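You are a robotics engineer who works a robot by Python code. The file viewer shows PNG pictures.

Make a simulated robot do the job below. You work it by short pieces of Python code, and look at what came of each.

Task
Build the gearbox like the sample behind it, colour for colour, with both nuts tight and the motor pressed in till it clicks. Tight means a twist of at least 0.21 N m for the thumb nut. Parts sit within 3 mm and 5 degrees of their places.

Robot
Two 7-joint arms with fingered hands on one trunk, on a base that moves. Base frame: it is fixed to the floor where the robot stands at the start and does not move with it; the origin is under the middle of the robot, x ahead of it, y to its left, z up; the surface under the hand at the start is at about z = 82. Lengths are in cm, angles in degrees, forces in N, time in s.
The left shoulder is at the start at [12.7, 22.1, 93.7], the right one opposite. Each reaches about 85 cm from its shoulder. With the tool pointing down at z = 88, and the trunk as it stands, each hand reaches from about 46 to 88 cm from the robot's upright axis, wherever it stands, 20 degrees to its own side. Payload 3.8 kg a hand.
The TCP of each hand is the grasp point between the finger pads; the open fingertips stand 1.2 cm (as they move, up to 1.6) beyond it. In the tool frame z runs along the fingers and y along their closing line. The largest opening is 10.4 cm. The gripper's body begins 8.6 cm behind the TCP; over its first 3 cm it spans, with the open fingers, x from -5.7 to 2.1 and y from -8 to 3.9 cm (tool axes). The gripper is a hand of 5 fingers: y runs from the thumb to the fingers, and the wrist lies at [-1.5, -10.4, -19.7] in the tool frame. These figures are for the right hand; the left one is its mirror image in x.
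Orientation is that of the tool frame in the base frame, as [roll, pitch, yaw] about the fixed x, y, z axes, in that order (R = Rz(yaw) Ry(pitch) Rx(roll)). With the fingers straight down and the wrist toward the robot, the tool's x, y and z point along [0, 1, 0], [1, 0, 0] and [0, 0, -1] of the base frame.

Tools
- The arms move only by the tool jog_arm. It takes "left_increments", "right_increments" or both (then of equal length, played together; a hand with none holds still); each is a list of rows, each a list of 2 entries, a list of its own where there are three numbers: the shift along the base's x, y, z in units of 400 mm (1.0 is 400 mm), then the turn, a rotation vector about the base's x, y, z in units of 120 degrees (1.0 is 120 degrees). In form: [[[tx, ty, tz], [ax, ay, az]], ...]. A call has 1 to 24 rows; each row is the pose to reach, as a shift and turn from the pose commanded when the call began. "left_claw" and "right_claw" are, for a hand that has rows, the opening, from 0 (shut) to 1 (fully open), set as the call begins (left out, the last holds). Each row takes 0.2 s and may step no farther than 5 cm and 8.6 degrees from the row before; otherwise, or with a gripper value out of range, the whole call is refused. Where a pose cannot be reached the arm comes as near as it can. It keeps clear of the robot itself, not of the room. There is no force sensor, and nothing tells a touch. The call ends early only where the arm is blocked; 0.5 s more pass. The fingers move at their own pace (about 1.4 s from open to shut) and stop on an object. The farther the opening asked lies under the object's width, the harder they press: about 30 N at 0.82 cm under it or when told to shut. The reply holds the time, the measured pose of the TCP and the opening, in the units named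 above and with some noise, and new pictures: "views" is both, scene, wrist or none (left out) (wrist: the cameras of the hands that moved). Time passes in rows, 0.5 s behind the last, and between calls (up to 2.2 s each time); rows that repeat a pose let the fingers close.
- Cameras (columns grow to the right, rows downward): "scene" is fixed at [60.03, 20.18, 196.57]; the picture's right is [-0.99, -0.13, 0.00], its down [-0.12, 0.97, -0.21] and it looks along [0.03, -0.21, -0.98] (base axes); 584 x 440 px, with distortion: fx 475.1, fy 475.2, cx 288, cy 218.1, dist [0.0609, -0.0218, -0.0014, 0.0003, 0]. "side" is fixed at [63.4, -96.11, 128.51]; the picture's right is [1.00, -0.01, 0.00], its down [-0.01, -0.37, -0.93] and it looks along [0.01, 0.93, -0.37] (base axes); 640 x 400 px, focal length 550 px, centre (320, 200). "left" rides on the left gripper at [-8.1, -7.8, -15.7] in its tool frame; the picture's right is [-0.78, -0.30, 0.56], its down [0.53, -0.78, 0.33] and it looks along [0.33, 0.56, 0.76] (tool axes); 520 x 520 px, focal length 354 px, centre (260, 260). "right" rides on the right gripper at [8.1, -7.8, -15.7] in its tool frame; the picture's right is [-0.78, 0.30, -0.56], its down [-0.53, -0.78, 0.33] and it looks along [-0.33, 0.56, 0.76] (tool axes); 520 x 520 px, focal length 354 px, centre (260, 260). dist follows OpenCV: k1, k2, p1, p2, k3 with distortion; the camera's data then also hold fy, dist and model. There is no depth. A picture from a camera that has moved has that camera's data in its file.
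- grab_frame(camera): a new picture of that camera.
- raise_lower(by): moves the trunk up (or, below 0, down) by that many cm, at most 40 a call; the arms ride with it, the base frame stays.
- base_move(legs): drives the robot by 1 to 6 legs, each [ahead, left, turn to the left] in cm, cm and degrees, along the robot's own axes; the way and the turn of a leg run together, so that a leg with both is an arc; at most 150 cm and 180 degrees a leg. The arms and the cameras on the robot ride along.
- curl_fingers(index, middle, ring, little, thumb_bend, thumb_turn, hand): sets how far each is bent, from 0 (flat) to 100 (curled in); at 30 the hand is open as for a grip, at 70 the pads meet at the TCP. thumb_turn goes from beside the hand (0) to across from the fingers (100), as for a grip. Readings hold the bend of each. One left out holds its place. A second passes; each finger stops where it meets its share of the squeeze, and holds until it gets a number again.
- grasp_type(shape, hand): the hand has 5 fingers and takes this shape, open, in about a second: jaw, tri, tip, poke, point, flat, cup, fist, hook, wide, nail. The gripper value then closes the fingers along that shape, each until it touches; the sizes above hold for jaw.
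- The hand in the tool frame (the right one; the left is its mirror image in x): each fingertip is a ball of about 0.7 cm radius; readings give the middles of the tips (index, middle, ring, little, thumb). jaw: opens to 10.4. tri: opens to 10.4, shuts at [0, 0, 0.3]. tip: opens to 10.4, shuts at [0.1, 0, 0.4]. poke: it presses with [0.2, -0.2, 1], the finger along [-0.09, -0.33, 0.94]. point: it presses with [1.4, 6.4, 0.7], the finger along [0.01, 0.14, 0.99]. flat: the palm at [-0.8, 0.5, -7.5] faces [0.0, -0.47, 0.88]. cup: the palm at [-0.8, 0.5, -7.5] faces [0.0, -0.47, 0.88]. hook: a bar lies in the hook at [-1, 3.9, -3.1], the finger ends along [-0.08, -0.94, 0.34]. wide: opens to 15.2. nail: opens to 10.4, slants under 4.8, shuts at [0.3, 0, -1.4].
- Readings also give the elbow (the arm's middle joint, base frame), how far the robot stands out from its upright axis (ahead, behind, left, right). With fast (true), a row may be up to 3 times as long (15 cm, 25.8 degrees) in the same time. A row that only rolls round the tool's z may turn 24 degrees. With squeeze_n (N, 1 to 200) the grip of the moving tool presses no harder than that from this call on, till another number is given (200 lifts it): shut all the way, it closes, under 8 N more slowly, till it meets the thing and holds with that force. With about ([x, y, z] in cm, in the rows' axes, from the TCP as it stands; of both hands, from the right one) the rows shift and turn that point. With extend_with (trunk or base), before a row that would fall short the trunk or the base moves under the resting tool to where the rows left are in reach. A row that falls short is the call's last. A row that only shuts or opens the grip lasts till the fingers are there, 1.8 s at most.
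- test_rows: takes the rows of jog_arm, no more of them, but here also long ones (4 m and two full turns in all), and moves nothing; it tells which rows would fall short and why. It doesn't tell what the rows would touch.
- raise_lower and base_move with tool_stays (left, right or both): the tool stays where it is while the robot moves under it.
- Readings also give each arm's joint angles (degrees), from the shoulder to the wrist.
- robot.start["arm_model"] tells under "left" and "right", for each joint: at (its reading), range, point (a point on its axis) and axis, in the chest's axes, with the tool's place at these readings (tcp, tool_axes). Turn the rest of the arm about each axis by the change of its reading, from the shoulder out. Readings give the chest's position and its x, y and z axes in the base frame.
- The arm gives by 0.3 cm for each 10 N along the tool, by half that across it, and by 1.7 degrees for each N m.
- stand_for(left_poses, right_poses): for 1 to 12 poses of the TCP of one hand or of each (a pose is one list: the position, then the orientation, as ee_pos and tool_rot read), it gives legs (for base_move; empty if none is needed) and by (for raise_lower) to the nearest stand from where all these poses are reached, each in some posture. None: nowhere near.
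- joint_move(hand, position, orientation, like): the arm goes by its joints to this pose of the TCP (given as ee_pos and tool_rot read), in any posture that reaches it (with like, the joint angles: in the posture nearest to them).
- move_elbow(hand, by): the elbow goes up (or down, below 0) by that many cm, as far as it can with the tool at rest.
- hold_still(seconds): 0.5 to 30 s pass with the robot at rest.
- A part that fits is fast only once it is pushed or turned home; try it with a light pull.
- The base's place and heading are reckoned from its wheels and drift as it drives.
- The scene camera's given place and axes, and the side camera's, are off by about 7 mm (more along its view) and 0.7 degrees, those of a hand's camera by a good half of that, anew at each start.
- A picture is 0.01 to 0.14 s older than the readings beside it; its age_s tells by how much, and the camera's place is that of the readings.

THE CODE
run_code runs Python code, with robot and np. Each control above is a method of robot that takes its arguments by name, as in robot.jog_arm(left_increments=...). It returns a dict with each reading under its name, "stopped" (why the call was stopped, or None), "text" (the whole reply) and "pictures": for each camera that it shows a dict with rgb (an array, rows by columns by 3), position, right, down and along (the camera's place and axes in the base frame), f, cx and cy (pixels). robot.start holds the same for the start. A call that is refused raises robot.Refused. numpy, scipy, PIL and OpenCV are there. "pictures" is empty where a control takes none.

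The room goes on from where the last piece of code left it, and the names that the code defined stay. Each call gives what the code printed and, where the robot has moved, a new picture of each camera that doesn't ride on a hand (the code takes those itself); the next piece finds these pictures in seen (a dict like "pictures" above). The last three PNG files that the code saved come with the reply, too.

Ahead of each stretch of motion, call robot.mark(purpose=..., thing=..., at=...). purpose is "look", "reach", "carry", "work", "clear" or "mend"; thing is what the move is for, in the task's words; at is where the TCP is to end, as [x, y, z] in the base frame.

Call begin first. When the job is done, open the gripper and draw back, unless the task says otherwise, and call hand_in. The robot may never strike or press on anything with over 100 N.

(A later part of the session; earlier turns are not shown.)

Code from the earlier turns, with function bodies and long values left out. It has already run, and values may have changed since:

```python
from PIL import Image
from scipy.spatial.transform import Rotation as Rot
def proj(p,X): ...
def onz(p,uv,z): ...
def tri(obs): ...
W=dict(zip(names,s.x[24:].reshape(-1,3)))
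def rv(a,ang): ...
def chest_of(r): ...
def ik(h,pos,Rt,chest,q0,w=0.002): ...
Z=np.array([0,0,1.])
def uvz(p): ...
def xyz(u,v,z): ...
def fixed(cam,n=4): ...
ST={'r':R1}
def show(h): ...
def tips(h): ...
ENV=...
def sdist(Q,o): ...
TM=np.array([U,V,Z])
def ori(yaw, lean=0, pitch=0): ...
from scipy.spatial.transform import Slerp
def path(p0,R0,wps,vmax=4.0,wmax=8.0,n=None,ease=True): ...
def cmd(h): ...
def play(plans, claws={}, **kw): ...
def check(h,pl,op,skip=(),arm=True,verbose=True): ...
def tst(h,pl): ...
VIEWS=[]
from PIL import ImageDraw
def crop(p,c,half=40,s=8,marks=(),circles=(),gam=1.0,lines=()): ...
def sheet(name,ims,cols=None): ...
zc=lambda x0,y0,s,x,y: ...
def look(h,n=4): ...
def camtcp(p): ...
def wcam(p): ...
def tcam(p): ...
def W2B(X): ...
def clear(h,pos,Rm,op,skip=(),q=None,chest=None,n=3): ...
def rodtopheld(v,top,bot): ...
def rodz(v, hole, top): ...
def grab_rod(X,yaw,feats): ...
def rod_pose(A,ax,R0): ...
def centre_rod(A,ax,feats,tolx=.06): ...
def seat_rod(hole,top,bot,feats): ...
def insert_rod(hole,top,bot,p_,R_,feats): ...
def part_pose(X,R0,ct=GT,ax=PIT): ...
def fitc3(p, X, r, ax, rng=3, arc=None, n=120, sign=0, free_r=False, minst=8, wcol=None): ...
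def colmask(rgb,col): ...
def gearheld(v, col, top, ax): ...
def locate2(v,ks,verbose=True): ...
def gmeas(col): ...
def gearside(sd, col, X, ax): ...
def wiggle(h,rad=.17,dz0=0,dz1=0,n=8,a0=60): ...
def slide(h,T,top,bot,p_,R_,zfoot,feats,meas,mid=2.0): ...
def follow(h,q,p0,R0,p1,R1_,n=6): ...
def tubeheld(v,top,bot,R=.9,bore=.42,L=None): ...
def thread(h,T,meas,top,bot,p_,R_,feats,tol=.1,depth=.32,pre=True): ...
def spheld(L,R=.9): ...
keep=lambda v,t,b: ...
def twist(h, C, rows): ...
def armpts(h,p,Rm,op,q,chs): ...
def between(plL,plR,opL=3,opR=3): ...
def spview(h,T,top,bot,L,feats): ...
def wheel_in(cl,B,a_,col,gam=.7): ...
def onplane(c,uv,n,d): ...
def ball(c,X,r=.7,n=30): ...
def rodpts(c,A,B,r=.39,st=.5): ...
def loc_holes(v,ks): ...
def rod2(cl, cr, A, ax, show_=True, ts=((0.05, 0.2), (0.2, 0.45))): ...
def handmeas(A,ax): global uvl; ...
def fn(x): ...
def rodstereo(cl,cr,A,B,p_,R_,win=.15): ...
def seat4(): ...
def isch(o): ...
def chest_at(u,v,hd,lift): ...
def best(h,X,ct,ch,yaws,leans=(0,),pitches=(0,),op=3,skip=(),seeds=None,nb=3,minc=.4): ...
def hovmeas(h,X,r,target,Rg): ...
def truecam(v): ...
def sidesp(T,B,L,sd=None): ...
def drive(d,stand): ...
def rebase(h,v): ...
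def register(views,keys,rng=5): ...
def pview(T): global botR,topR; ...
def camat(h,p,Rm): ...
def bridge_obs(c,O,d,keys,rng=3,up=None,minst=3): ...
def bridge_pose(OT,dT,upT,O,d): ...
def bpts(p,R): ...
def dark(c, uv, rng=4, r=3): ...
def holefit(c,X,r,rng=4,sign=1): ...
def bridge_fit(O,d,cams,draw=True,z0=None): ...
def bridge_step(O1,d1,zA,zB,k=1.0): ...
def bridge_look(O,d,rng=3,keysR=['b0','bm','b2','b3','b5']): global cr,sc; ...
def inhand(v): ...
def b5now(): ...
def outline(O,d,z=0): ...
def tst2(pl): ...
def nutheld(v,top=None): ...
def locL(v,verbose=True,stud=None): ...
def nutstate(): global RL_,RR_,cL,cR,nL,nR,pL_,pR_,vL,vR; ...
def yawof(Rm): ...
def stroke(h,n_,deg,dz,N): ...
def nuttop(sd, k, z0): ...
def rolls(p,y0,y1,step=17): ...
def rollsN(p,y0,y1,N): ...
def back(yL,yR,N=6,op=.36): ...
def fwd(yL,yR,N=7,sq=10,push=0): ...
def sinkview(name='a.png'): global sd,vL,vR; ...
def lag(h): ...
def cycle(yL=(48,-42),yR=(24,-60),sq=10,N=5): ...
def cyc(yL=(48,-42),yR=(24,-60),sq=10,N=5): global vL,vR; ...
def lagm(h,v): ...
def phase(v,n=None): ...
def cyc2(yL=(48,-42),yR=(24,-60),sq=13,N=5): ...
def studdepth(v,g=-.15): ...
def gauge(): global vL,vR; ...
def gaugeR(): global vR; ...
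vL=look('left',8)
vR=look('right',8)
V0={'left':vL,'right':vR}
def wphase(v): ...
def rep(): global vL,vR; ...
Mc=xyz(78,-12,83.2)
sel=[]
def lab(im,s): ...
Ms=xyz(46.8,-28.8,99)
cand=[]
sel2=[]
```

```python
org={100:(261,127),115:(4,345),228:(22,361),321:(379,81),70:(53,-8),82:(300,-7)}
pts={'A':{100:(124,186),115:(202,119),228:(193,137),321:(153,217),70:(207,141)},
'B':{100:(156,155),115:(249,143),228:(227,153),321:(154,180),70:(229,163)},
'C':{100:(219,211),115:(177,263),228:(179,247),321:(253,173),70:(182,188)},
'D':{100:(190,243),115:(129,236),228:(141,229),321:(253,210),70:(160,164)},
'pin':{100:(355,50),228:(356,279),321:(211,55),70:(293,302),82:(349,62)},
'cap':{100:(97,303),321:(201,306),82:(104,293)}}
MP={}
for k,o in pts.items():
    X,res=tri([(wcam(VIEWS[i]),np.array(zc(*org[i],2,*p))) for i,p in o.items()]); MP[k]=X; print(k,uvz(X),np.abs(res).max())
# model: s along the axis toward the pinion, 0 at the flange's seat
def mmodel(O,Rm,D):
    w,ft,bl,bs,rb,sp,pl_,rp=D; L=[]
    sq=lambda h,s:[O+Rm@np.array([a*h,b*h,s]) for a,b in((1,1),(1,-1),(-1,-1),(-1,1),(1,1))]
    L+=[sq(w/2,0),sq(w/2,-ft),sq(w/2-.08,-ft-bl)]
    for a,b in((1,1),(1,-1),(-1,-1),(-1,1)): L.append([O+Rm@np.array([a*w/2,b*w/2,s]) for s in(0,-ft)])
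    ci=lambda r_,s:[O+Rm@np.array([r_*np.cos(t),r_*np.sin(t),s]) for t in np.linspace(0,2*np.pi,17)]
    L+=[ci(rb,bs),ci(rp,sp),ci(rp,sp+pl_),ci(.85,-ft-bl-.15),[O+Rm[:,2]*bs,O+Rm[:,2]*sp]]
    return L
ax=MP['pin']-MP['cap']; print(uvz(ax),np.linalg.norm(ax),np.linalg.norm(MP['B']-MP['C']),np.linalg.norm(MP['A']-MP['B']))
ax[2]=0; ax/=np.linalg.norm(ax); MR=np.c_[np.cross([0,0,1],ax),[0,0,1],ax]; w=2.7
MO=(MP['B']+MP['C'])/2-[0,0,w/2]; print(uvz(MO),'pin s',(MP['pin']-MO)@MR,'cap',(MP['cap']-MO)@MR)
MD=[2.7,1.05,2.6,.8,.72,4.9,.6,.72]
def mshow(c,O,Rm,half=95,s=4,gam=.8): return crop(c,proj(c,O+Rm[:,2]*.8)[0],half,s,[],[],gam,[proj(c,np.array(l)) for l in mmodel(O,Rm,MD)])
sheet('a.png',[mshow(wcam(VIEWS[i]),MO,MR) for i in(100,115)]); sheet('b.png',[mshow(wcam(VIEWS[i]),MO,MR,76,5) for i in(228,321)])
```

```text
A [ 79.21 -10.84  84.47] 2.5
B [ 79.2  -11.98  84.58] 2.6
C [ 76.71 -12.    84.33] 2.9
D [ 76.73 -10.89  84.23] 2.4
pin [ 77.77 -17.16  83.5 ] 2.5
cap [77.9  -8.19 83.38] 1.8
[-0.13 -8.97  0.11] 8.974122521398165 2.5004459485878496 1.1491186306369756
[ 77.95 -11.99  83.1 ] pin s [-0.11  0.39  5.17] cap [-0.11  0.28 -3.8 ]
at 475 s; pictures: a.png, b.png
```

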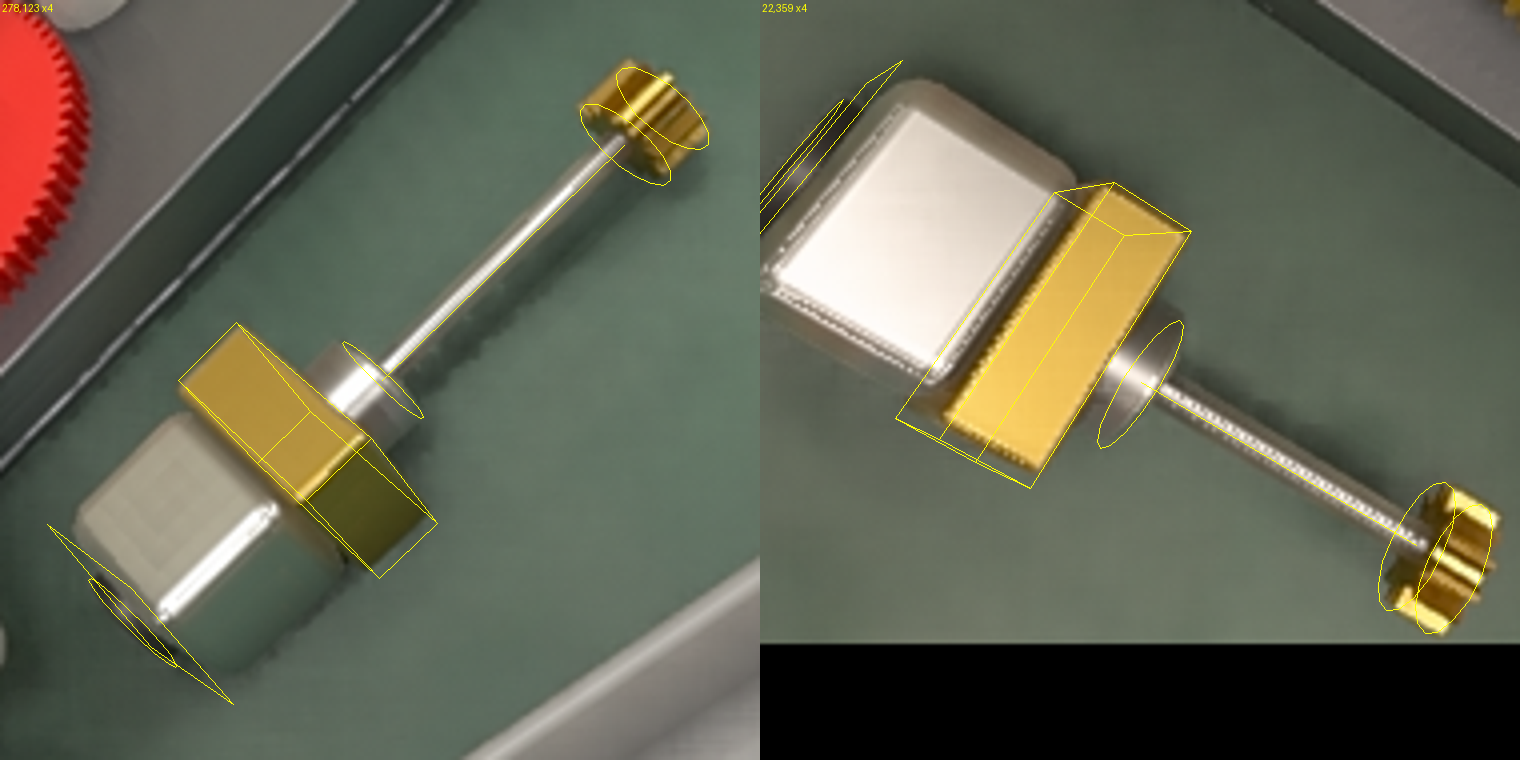

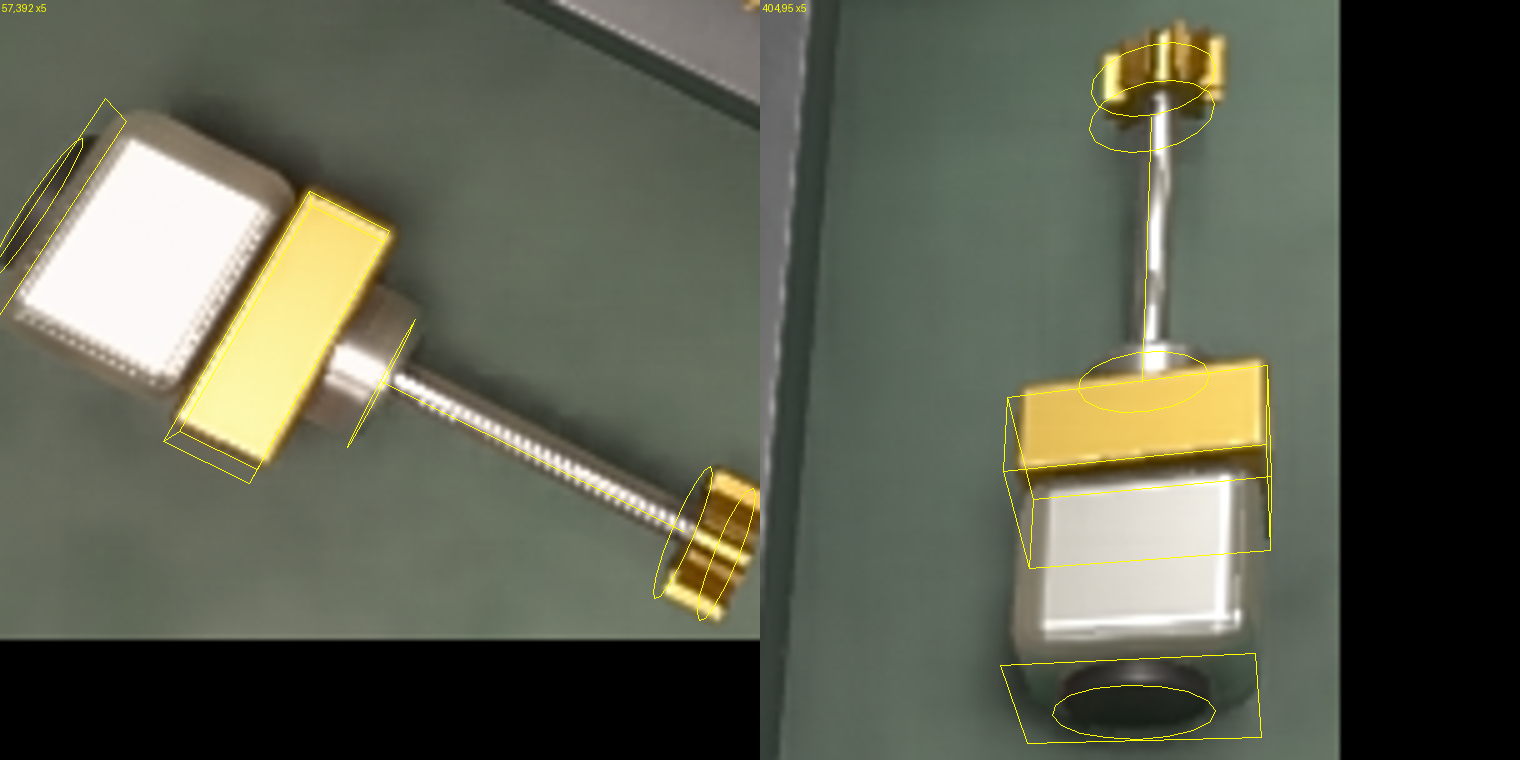

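```python
MD=[2.6,1.0,2.6,.8,.74,4.95,.6,.74]
MO=xyz(77.96,-12.03,83.16)
ENV['nutA']=(86.95,-.66,1.4,89.4,91.1); ENV['nutB']=(86.87,-29.65,1.4,89.4,91.1)
chs=chest_of(ST['r']); qL=np.array(ST['r']['left_joint angles']); qR=np.array(ST['r']['right_joint angles'])
myaw=np.degrees(np.arctan2(uvz(MR[:,2]*100)[0],-uvz(MR[:,2]*100)[1])); print('motor yaw',myaw,ENV['g1'],ENV['tray'])
for th in(40,45,50,55):
    for z in(83.6,83.8):
        Rg=ori(myaw,-th); pg=MO+MR[:,2]*-2.3; pg[2]=z
        q,e=ik('left',pg,Rg,chs,np.array([120,50,-100,100,80,-20,60.]))
        print(th,z,round(e,2),np.round(q),clear('left',pg,Rg,3.6,('motor',),q,chs,4))
for yaw in(0,-90):
    for th in(45,50):
        for z in(91.8,98):
            Rf=ori(yaw,90-th); pf=W['mh']*[1,1,0]+[0,0,z]
            for s_ in([120,30,-100,80,90,-60,-20.],[110,10,-100,60,90,-100,60.]):
                q,e=ik('left',pf,Rf,chs,np.array(s_))
                if e<.05: break
            print(yaw,th,z,round(e,2),np.round(q),clear('left',pf,Rf,3.6,('motor',),q,chs,3))
```

```text
motor yaw -0.8370753999360158 (np.float64(86.95229885602086), np.float64(-10.092356764659769), 3.7, 80, 84.55) (np.float64(57.05), np.float64(73.65), np.float64(-17.650000000000002), np.float64(-2.85), np.float64(80.0), np.float64(84.62))
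40 83.6 0.0 [100.  45. -98. 109.  50. -35.  97.] [(-0.27, 'plate', 'middle'), (0.11, 'table', 'middle'), (0.4, 'tray', 'thumb'), (0.9, 'g1', 'middle')]
40 83.8 0.0 [101.  45. -99. 109.  51. -35.  97.] [(-0.26, 'plate', 'middle'), (0.31, 'table', 'middle'), (0.49, 'tray', 'thumb'), (0.9, 'g1', 'middle')]
45 83.6 0.0 [ 95.  47. -95. 109.  49. -31.  98.] [(-0.4, 'plate', 'middle'), (0.08, 'table', 'middle'), (0.37, 'tray', 'thumb'), (0.93, 'g1', 'middle')]
45 83.8 0.0 [ 96.  47. -95. 109.  49. -31.  98.] [(-0.27, 'plate', 'middle'), (0.28, 'table', 'middle'), (0.45, 'tray', 'thumb'), (0.93, 'g1', 'middle')]
50 83.6 0.0 [ 90.  49. -91. 109.  48. -27.  98.] [(-0.53, 'plate', 'middle'), (0.05, 'table', 'middle'), (0.35, 'tray', 'thumb'), (0.95, 'g1', 'middle')]
50 83.8 0.0 [ 91.  49. -91. 109.  48. -27.  98.] [(-0.38, 'plate', 'middle'), (0.25, 'table', 'middle'), (0.41, 'tray', 'thumb'), (0.95, 'g1', 'middle')]
55 83.6 0.0 [ 84.  50. -87. 108.  48. -23.  97.] [(-0.58, 'plate', 'middle'), (0.04, 'table', 'middle'), (0.3, 'tray', 'thumb'), (0.97, 'g1', 'middle')]
55 83.8 0.0 [ 85.  50. -87. 108.  48. -23.  97.] [(-0.51, 'plate', 'middle'), (0.24, 'table', 'middle'), (0.37, 'tray', 'thumb'), (0.97, 'g1', 'middle')]
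0 45 91.8 0.0 [ 121.   -8. -116.   56.   66.  -91.   47.] [(1.09, 'bridge', 'index'), (1.57, 'wall', 'middle'), (2.97, 'nutA', 'middle')]
0 45 98 0.0 [ 127.   -8. -115.   54.   70.  -92.   41.] [(1.57, 'wall', 'middle'), (6.95, 'nutA', 'index'), (7.06, 'bridge', 'index')]
0 50 91.8 0.0 [ 122.   -5. -114.   59.   67.  -89.   50.] [(1.11, 'bridge', 'index'), (1.57, 'wall', 'middle'), (2.93, 'nutA', 'middle')]
0 50 98 0.0 [ 128.   -5. -113.   57.   71.  -91.   44.] [(1.57, 'wall', 'middle'), (7.01, 'nutA', 'index'), (7.09, 'bridge', 'index')]
-90 45 91.8 0.0 [112.  40. -98.  96.  82. -32. -43.] [(0.67, 'nutA', 'thumb'), (0.8, 'bridge', 'index'), (0.96, 't1', 'index')]
-90 45 98 0.0 [116.  39. -93.  94.  89. -39. -46.] [(5.34, 'wall', 'middle'), (6.1, 'nutA', 'thumb'), (6.53, 'studA', 'thumb')]
-90 50 91.8 0.0 [111.  38. -95.  92.  90. -37. -48.] [(0.67, 'nutA', 'thumb'), (0.83, 'bridge', 'index'), (0.99, 't1', 'index')]
-90 50 98 0.0 [115.  37. -90.  90.  95. -44. -50.] [(5.31, 'wall', 'middle'), (6.09, 'nutA', 'thumb'), (6.51, 'studA', 'thumb')]
at 475 s; pictures: none, as the robot has not moved
```

```python
TH=35
RM=ori(myaw,-TH); GM=MO+MR[:,2]*-2.45+xyz(-.05,0,0); GM[2]=83.72
print(uvz(GM),clear('left',GM,RM,3.25,('motor',),None,None,4))
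for v in(VIEWS[100],VIEWS[321]):
    pass
pL,RL=cmd('left'); pR,RR=cmd('right')
plL=[(pL,RL)]+path(pL,RL,[(pL+xyz(0,0,2.2),RL),(xyz(83.5,-3.5,94),ori(-20,-10)),(GM+xyz(.3,.5,6.5),ori(-3,-31)),(GM+[0,0,3.2],RM)],vmax=2.6)
plR=[(pR,RR)]+path(pR,RR,[(pR+xyz(0,0,2.2),RR),(xyz(81,-30.5,95),ori(-20,12)),(xyz(68.5,-33,93.5),ori(0,42))],n=len(plL)-1)
print(len(plL),len(plR)); check('left',plL[2:],3.3); check('right',plR[2:],3.3); between(plL,plR,3.3,3.3); t=tst2({'left':plL,'right':plR})
for z in(91.9,98):
    Rf=ori(-90,90-TH); pf=W['mh']*[1,1,0]+xyz(-.55,0,z); q,e=ik('left',pf,Rf,chs,np.array([112,40,-98,96,82,-32,-43.])); print(z,round(e,2),np.round(q),clear('left',pf,Rf,2.4,('motor',),q,chs,4))
```

```text
[77.95 -9.58 83.72] [(-0.07, 'plate', 'middle'), (0.26, 'table', 'middle'), (0.56, 'tray', 'thumb'), (1.09, 'g1', 'middle')]
11 11
rows 9 ik err 0.0 q end [ 116.   42. -108.  110.   58.  -37.   98.] worst [(1.0, 'motor', 'middle', 8), (1.31, 'nutA', 'middle', 0), (1.63, 'nutA', 'middle', 1)]
rows 9 ik err 0.0 q end [ 141.  100. -121.  126.  -76.   46. -143.] worst [(1.99, 'nutB', 'middle', 0), (2.85, 'nutB', 'index', 1), (4.01, 'nutB', 'index', 2)]
between arms (12.0, 'cam', 'cam', 3)
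every row is in reach
left fingertips at the last pose, as now bent (base frame): [[80.3, -0.4, 87.1], [79.8, 1.2, 86.1], [77.4, 6.1, 90.9], [77.3, 7.4, 90.6], [76.9, -0.3, 87.0]]
right fingertips at the last pose, as now bent (base frame): [[73.5, -23.0, 93.8], [73.8, -24.4, 92.5], [72.5, -30.2, 96.6], [72.6, -31.4, 96.2], [70.4, -24.4, 93.0]]
91.9 0.0 [106.  43. -94. 103.  58. -29. -30.] [(0.85, 'bridge', 'index'), (1.3, 'nutA', 'thumb'), (1.56, 't1', 'index'), (2.17, 'k1', 'index')]
98 0.0 [115.  43. -95. 103.  70. -32. -35.] [(5.95, 'wall', 'middle'), (6.28, 'nutA', 'thumb'), (6.75, 't1', 'index'), (6.78, 'studA', 'thumb')]
at 475 s; pictures: scene, side
```

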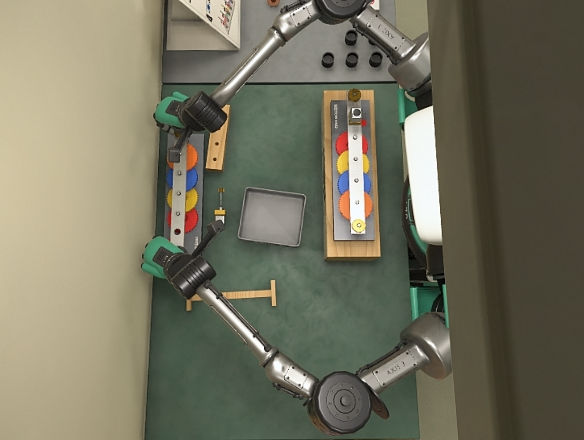

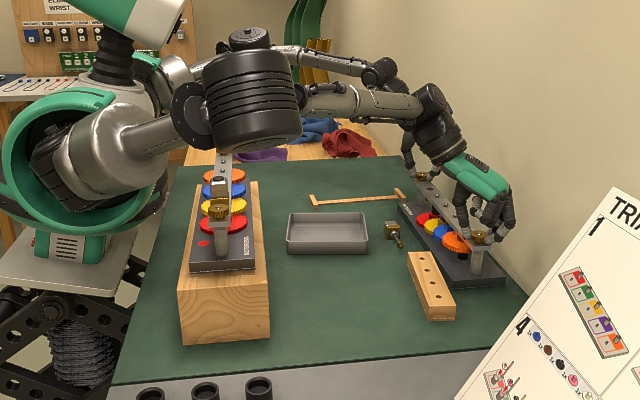

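```python
robot.mark(purpose='reach',thing='motor',at=[float(x) for x in GM])
r=play({'left':plL,'right':plR},{'left':.32,'right':.33})
show('left'); show('right'); tips('left')
vL=look('left',8); vR=look('right',6); cL,pL_,RL_=locate2(vL,['t1','t2','t3'] if 0 else []); 
sheet('a.png',[Image.fromarray(np.clip(v['rgb'],0,255).astype(np.uint8)).resize((780,780),Image.LANCZOS) for v in (vL,vR)])
sheet('b.png',[mshow(cL,MO,MR,110,5)])
```

```text
left t 479.1 uvz [78.   -9.95 86.9 ] rot [-179.8, 35.3, 96.5] open 3.51 elbow uvz [ 52.08  30.83 110.41] q [118.1, 41.6, -110.8, 110.2, 58.9, -35.5, 99.7]
right t 479.1 uvz [ 68.58 -33.27  93.58] rot [-179.9, -42.0, 97.3] open 3.56 elbow uvz [ 27.87 -59.79 103.14] q [137.4, 99.5, -117.2, 126.0, -75.7, 45.5, -142.8]
[[-0.91, 2.39, 0.4], [0.89, 2.44, 0.37], [2.44, -0.72, -5.51], [3.64, -0.77, -6.21], [-0.13, -2.51, 0.31]] [57.0, 57.0, 95.0, 96.0, 56.0, 100.0]
located [78.17 -9.71 86.79] true-cmd [ 0.22 -0.13 -0.13] rot [-0.31  0.   -0.17] res None
at 479 s; pictures: scene, side, a.png, b.png
```

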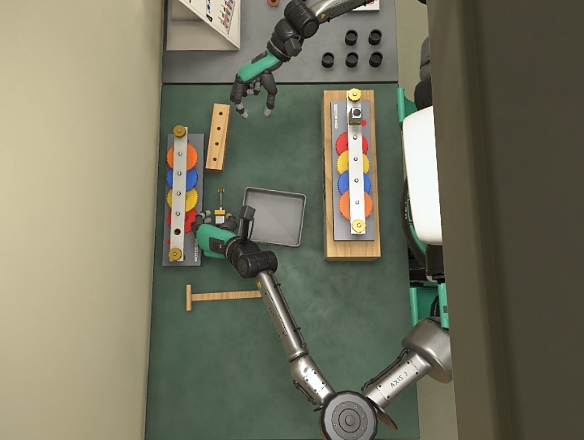

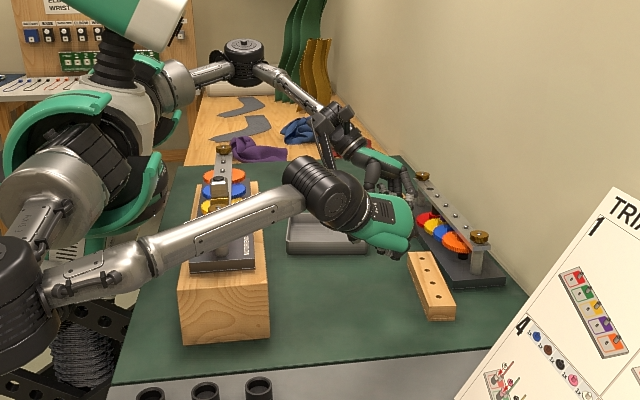

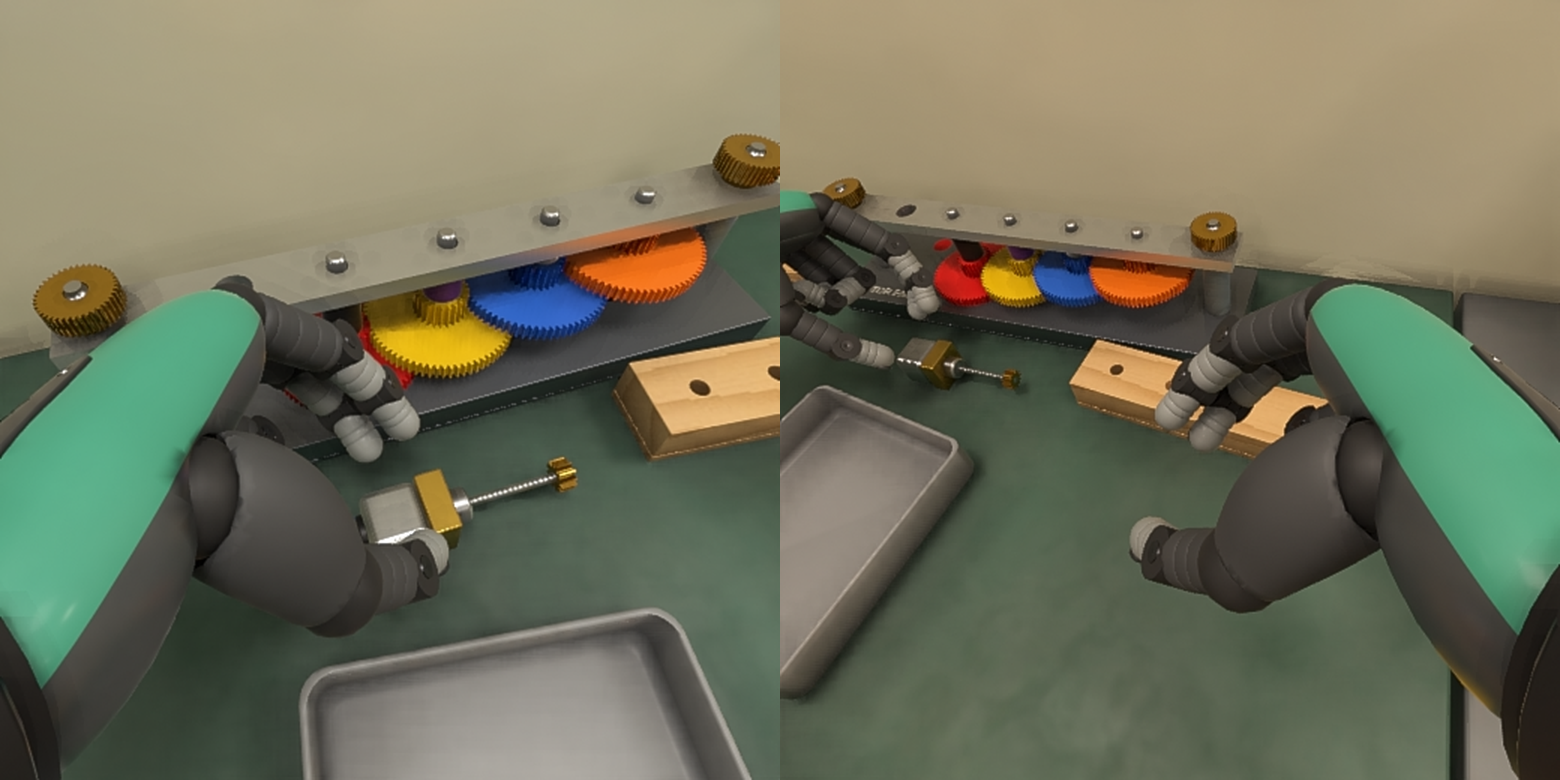

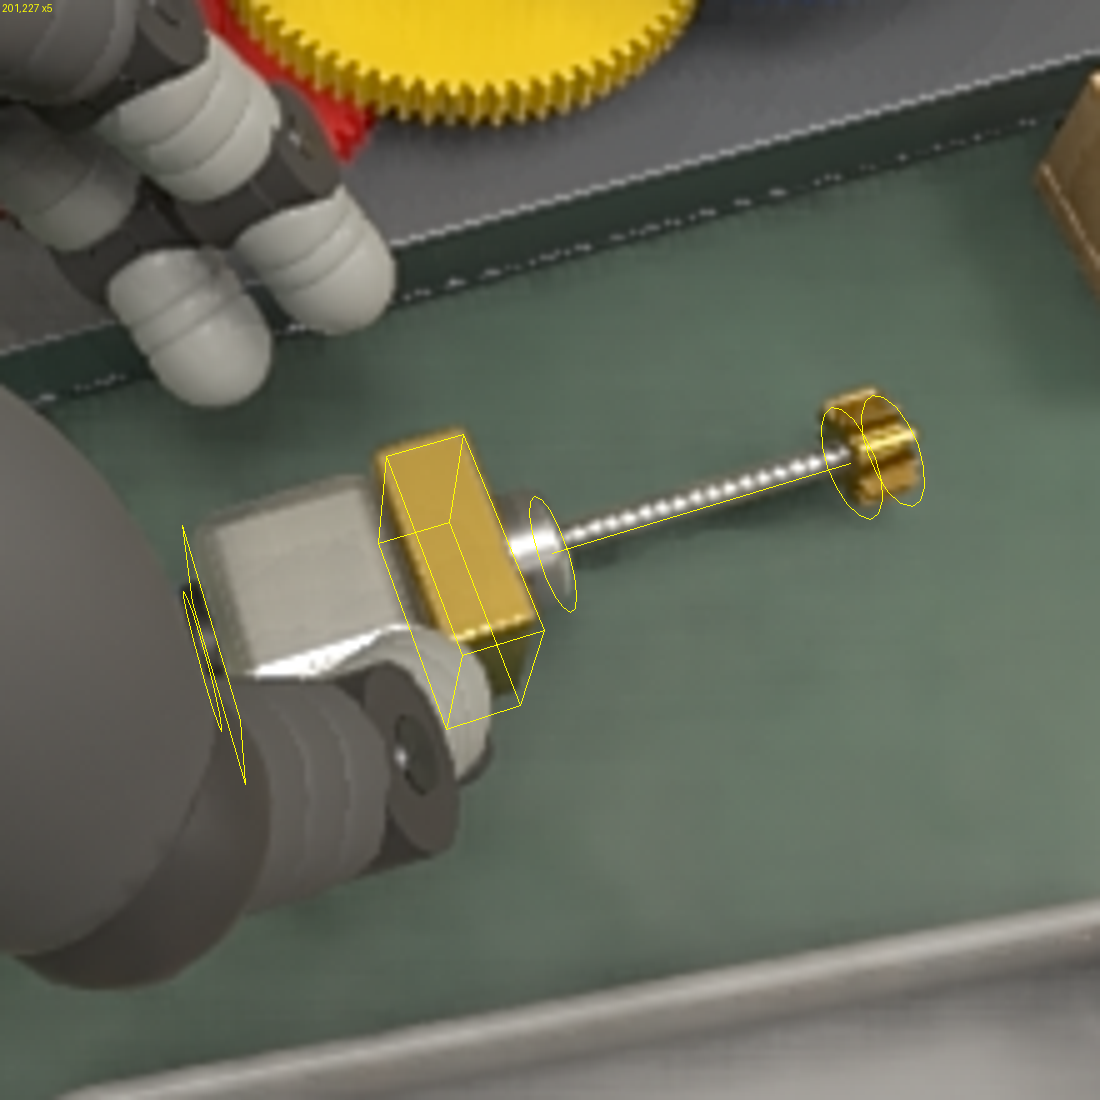

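```python
cL,pL_,RL_=locate2(vL,['t1','t2','t3','t4','o0']); cR,pR_,RR_=locate2(vR,['t1','t2','t3','t4','o0'])
for P in[(400,243),(700,160),(1090,52)]: print('plate edge',uvz(onz(cL,np.array(zc(201,227,5,*P)),83.88)))
for P in[(300,1050),(700,968),(1090,903)]: print('tray edge',uvz(onz(cL,np.array(zc(201,227,5,*P)),84.7)))
for k,P in dict(A=(379,452),B=(463,429),C=(535,618),D=(453,643)).items(): print(k,uvz(onz(cL,np.array(zc(201,227,5,*P)),84.45)))
print('pin',uvz(onz(cL,np.array(zc(201,227,5,870,446)),83.15)))
sheet('a.png',[mshow(cL,MO,MR,95,4),mshow(cR,MO,MR,54,7)])
```

```text
skip t4 0.43 [-0.03  0.08  0.  ]
located [78.08 -9.67 86.87] true-cmd [ 0.14 -0.09 -0.05] rot [-0.37  0.06 -0.14] res 0.23
skip t1 0.33 [-0.67 -0.68  0.  ]
skip t2 0.23 [-0.62 -0.61  0.  ]
skip t3 0.27 [-0.7  -0.48  0.  ]
skip t4 0.25 [-0.68 -0.58  0.  ]
located [ 68.7  -33.02  93.53] true-cmd [ 0.2  -0.02  0.03] rot [ 0.02  0.06 -0.18] res 0.03
plate edge [ 82.44 -12.41  83.88]
plate edge [ 82.42 -16.89  83.88]
plate edge [ 82.4  -23.19  83.88]
tray edge [73.3  -7.95 84.7 ]
tray edge [ 72.74 -12.05  84.7 ]
tray edge [ 72.04 -16.18  84.7 ]
A [ 79.32 -10.96  84.45]
B [ 79.29 -12.05  84.45]
C [ 76.78 -11.95  84.45]
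D [ 76.8  -10.95  84.45]
pin [ 77.98 -17.35  83.15]
at 479 s; pictures: a.png
```

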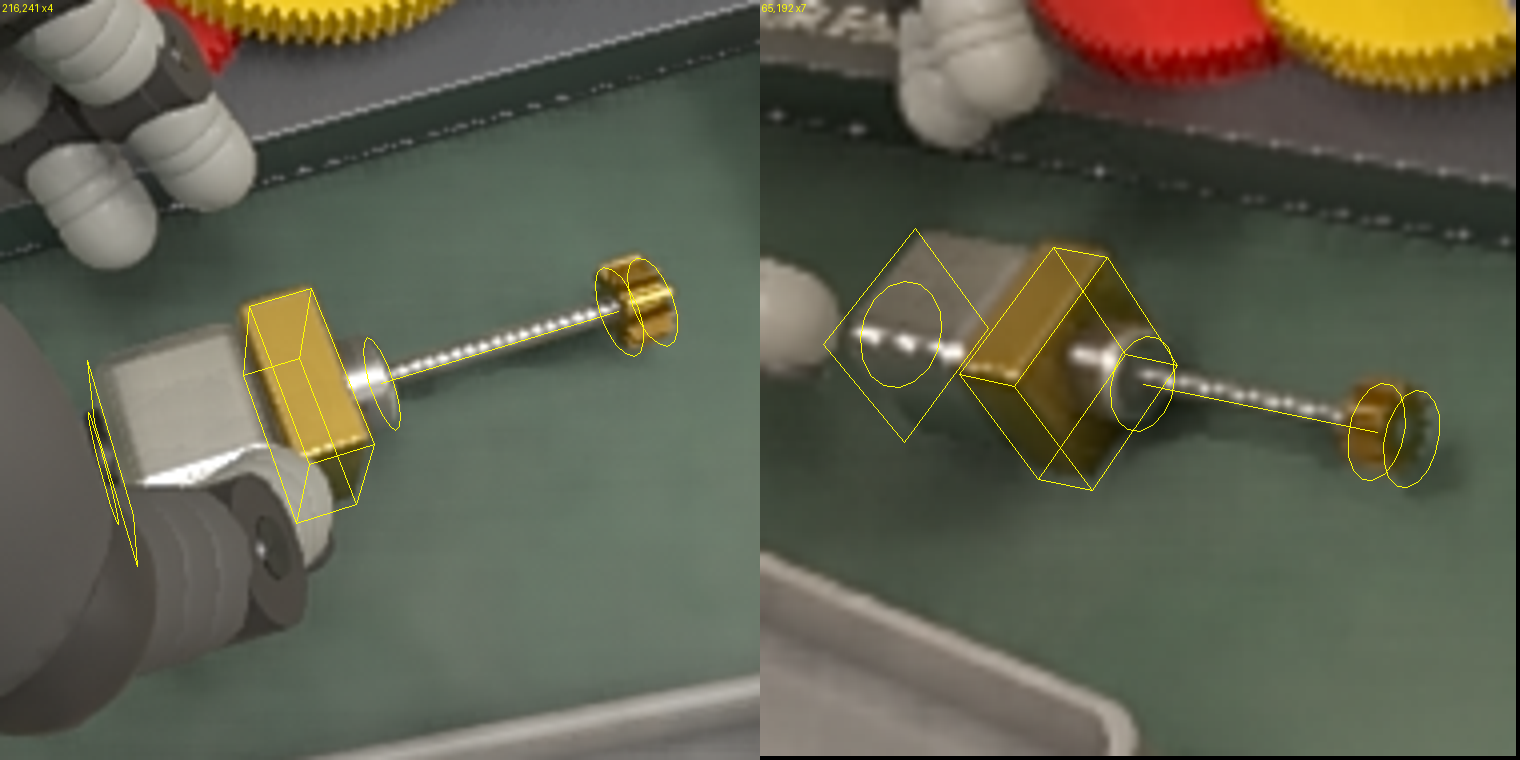

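```python
MO=xyz(78.04,-12.0,83.15)
GM=xyz(77.87,-9.47,83.76)
pl=path(*cmd('left'),[(GM+[0,0,1.4],RM),(GM,RM)],n=5)
r=play({'left':pl},{'left':.288}); show('left'); tips('left')
vL=look('left',8); vR=look('right',6); cL,pL_,RL_=locate2(vL,['t1','t2','t3','t4','o0']); cR,pR_,RR_=locate2(vR,['o0'])
sheet('a.png',[mshow(cL,MO,MR,95,4),mshow(cR,MO,MR,54,7)])
```

```text
left t 480.5 uvz [77.77 -9.92 83.9 ] rot [-179.9, 35.3, 96.5] open 2.72 elbow uvz [ 52.47  30.5  108.25] q [113.5, 41.1, -111.5, 109.2, 52.0, -33.9, 103.0]
[[-0.78, 2.22, 0.3], [0.96, 2.04, 0.44], [2.44, -0.72, -5.51], [3.64, -0.77, -6.21], [-0.04, -2.28, 0.25]] [58.0, 60.0, 95.0, 96.0, 60.0, 100.0]
located [77.95 -9.58 83.86] true-cmd [ 0.08 -0.11  0.1 ] rot [-0.22  0.05 -0.06] res 0.34
located [ 68.62 -33.02  93.49] true-cmd [ 0.12 -0.02 -0.01] rot [-0.01  0.11 -0.16] res 0.02
at 480 s; pictures: scene, side, a.png
```

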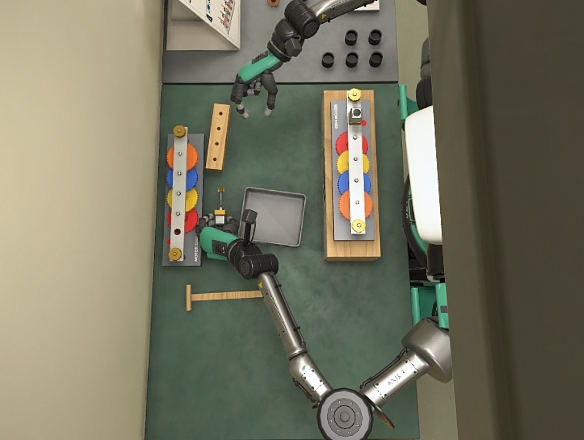

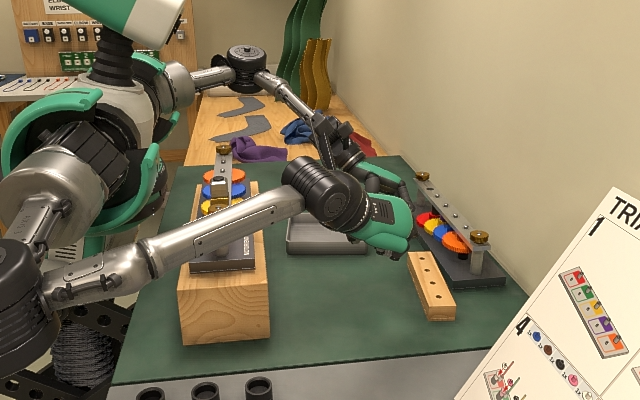

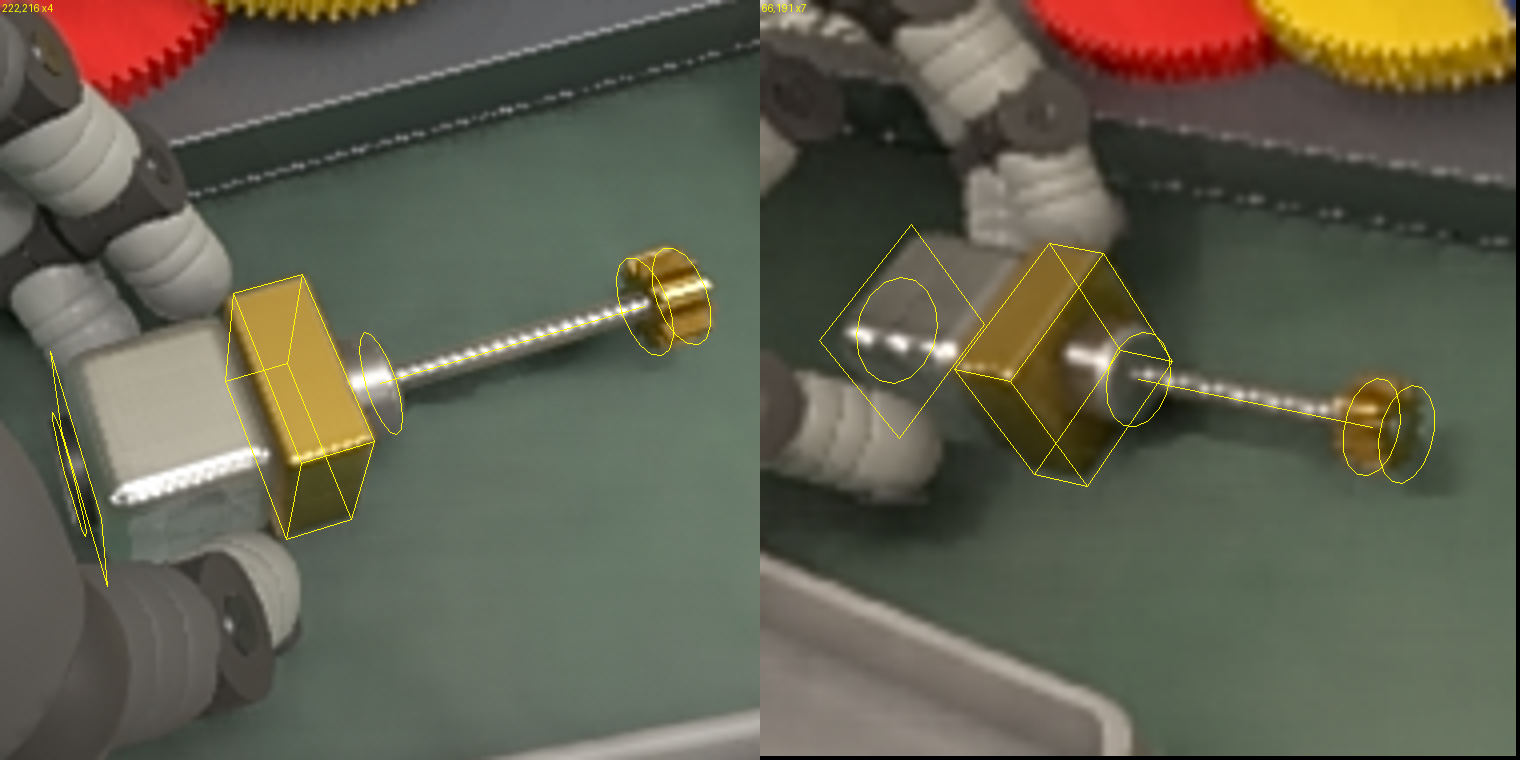

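```python
MOt=RL_.T@(MO-pL_); MRt=RL_.T@MR; print(MOt,MRt)
r=play({'left':[cmd('left')]},{'left':0},squeeze_n=16); show('left'); tips('left')
vL=look('left',8); vR=look('right',6); cL,pL_,RL_=locate2(vL,['t1','t2','t3','t4','o0']); cR,pR_,RR_=locate2(vR,['o0'])
sheet('a.png',[mshow(cL,MO,MR,95,4),mshow(cR,MO,MR,54,7)])
```

```text
[-1.56  0.13  1.97] [[ 0.   -0.58 -0.82]
 [ 1.   -0.    0.  ]
 [-0.   -0.82  0.58]]
left t 481.8 uvz [78.01 -9.78 83.69] rot [-179.8, 35.3, 96.6] open 1.88 elbow uvz [ 52.47  30.5  108.25] q [113.5, 41.1, -111.5, 109.1, 52.3, -33.9, 102.9]
[[-0.8, 1.64, 0.41], [0.84, 1.7, 0.45], [2.52, -0.63, -6.09], [3.61, -0.7, -6.71], [-0.02, -1.79, 0.31]] [62.0, 62.0, 99.0, 100.0, 63.0, 100.0]
skip t4 0.52 [-0.14  0.08  0.  ]
located [78.   -9.56 83.77] true-cmd [ 0.13 -0.09  0.01] rot [-0.22  0.17 -0.01] res 0.25
located [ 68.69 -33.01  93.45] true-cmd [ 0.19 -0.01 -0.05] rot [-0.03  0.1  -0.1 ] res 0.02
at 482 s; pictures: scene, side, a.png
```

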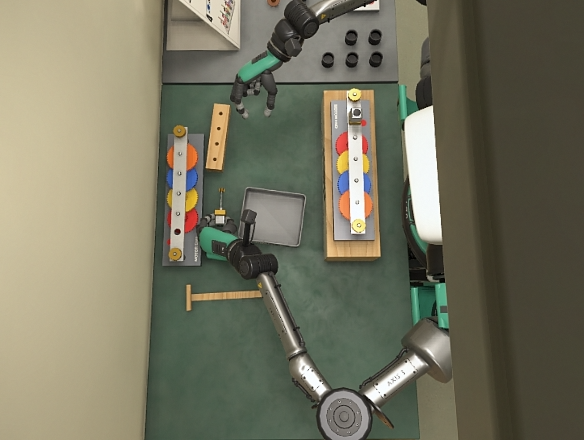

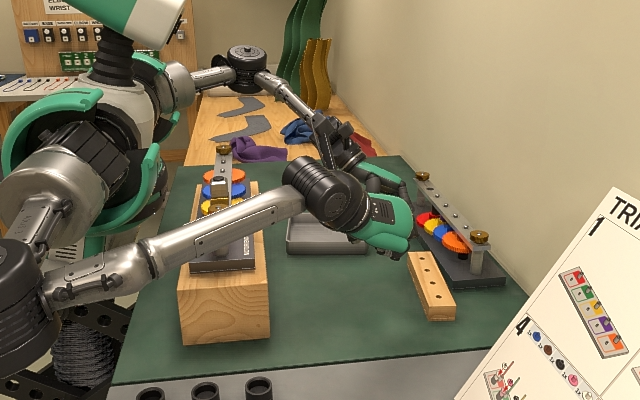

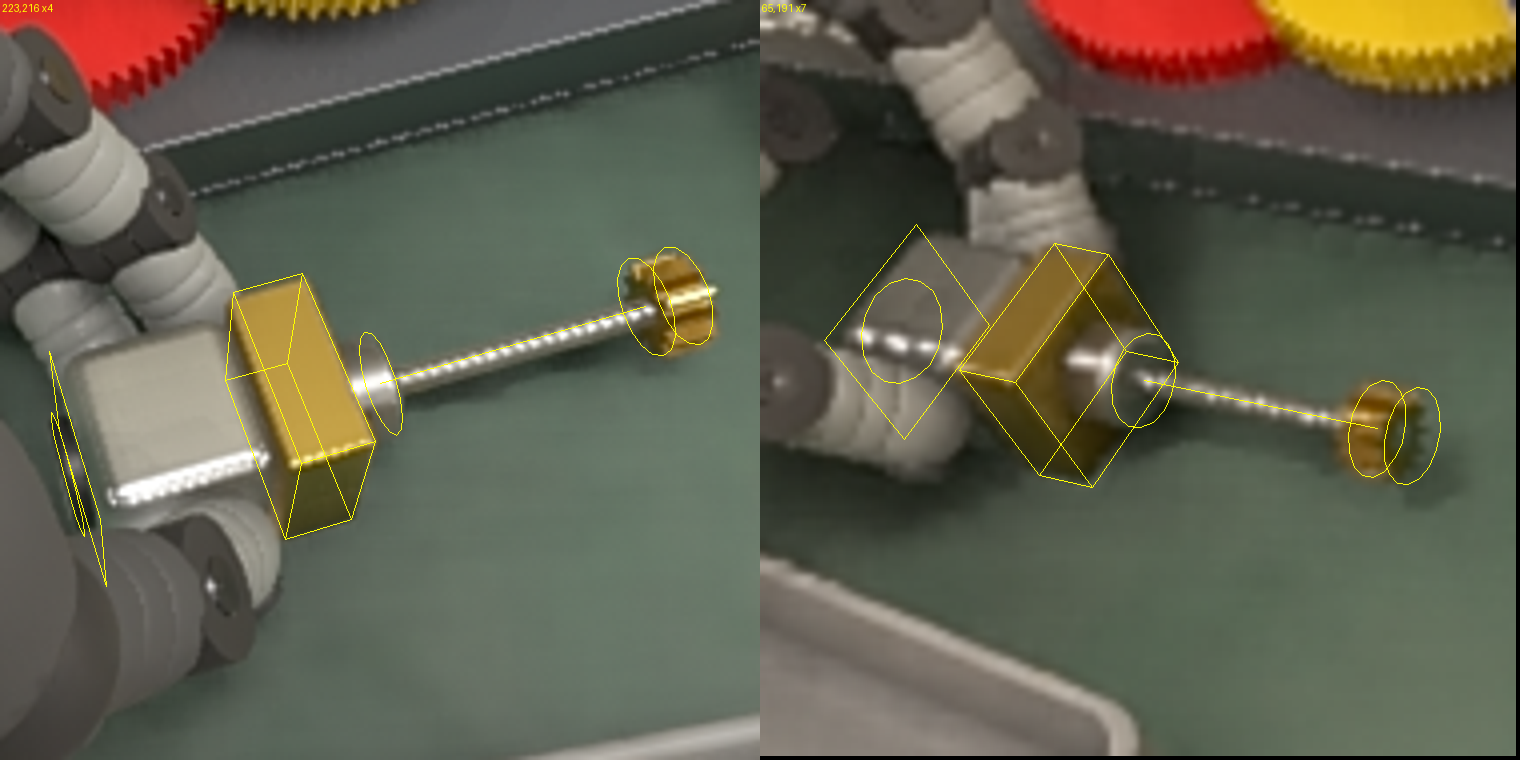

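```python
MOt=RL_.T@(MO+xyz(-.03,0,0)-pL_); MRt=RL_.T@rv(Z,np.radians(-.5))@MR
ENV.pop('motor',None)
U_=xyz(1,0,0)-xyz(0,0,0); V_=xyz(0,1,0)-xyz(0,0,0)
bd=W['studA']-W['studB']; bd[2]=0; bd/=np.linalg.norm(bd)
MRf=np.c_[-bd,-np.cross(bd,[0,0,1]),[0,0,-1]]; print(np.linalg.det(MRf),uvz(MRf[:,1]))
def mpose(hgt,Rt=None,Ot=None):
    Rt=MRt if Rt is None else Rt; Ot=MOt if Ot is None else Ot
    Rf=MRf@Rt.T; return W['mh']+[0,0,hgt]-Rf@Ot,Rf
pH,RH=mpose(5.55+1.2); print(uvz(pH),yawof(RH))
pL,RL=cmd('left'); S_=Slerp([0,1],Rot.from_matrix([RL,RH]))
pl=path(pL,RL,[(pL+[0,0,1.2],RL),(pL+xyz(0,.5,5.5),S_(.08).as_matrix()),(xyz(78.8,-7.5,97),S_(.45).as_matrix()),(pH+xyz(-3,0,1.5),S_(.88).as_matrix()),(pH-xyz(.1,-.08,0),RH)],vmax=2.6,wmax=7.5)
check('left',pl[2:],2.2); tst('left',pl)
def mclear(p,Rm):
    O=p+Rm@MOt; A=Rm@MRt[:,2]; P=np.array([O+A*s for s in(-3,-1,1,3,5.2)]); rr=np.array([1.8,1.8,.7,.3,.8]); Q=P@TM.T
    return min((round(float((sdist(Q,o)-rr).min()),2),k) for k,o in ENV.items())
print([mclear(*x) for x in pl]); between(pl,[cmd('right')],2.2,3.4)
```

```text
1.0 [-1.  0.  0.]
[86.31 -5.81 98.66] -89.99784198981918
rows 15 ik err 0.0 q end [ 144.   35. -129.  103.   76.  -12.  -20.] worst [(3.78, 'bridge', 'middle', 0), (4.86, 'bridge', 'middle', 1), (5.82, 'bridge', 'middle', 2)]
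every row is in reach
[(1.12, 'table'), (3.34, 'tray'), (4.38, 'tray'), (5.14, 'tray'), (5.83, 'tray'), (6.39, 'tray'), (6.81, 'tray'), (7.09, 'tray'), (7.38, 'tray'), (7.41, 'bridge'), (6.68, 'bridge'), (5.78, 'bridge'), (4.75, 'bridge'), (3.65, 'bridge'), (2.4, 'bridge'), (1.26, 'bridge'), (0.75, 'bridge')]
between arms (22.6, 'index', 'index', 2)
at 482 s; pictures: scene, side
```

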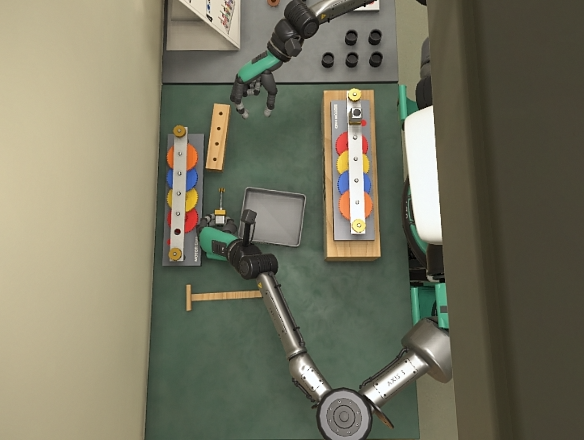

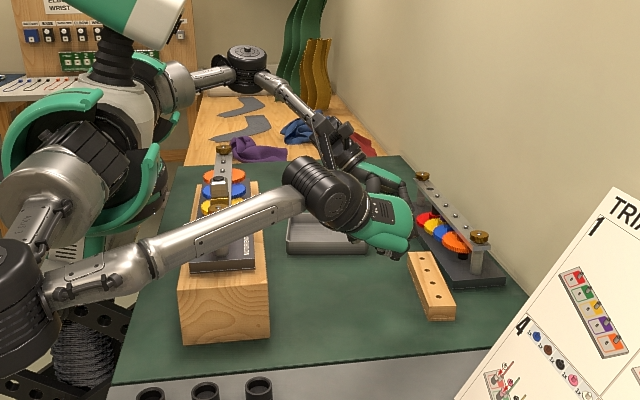

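```python
robot.mark(purpose='carry',thing='motor',at=[float(x) for x in mpose(0)[0]])
r=play({'left':pl}); show('left'); tips('left')
vL=look('left',8); vR=look('right',8); sd=fixed('side',12); cR,pR_,RR_=locate2(vR,['o0'])
cL,pL_,RL_=locL(vL)
O=pL_+RL_@MOt; Rm=RL_@MRt
sheet('a.png',[Image.fromarray(np.clip(v['rgb'],0,255).astype(np.uint8)).resize((780,780),Image.LANCZOS) for v in (vL,vR)])
sheet('b.png',[mshow(cL,O,Rm,95,4),mshow(sd,O,Rm,38,10)])
```

```text
left t 485.8 uvz [86.3  -6.06 98.72] rot [179.0, -54.7, 8.6] open 1.84 elbow uvz [ 49.84  28.99 119.03] q [140.5, 36.4, -124.5, 102.9, 75.0, -15.4, -21.2]
[[-0.88, 1.7, 0.33], [0.84, 1.7, 0.45], [2.52, -0.48, -6.58], [3.72, -0.54, -7.1], [-0.16, -1.81, 0.32]] [62.0, 63.0, 100.0, 100.0, 63.0, 100.0]
located [ 68.67 -33.01  93.49] true-cmd [ 0.17 -0.01 -0.01] rot [-0.03  0.07 -0.09] res 0.02
skip t1 0.4599779242538904
skip t2 0.3626498529232932
located [86.21 -5.59 98.73] true-cmd [-0.    0.14  0.06] rot [-0.1  -0.01  0.31] res 0.08
at 486 s; pictures: scene, side, a.png, b.png
```

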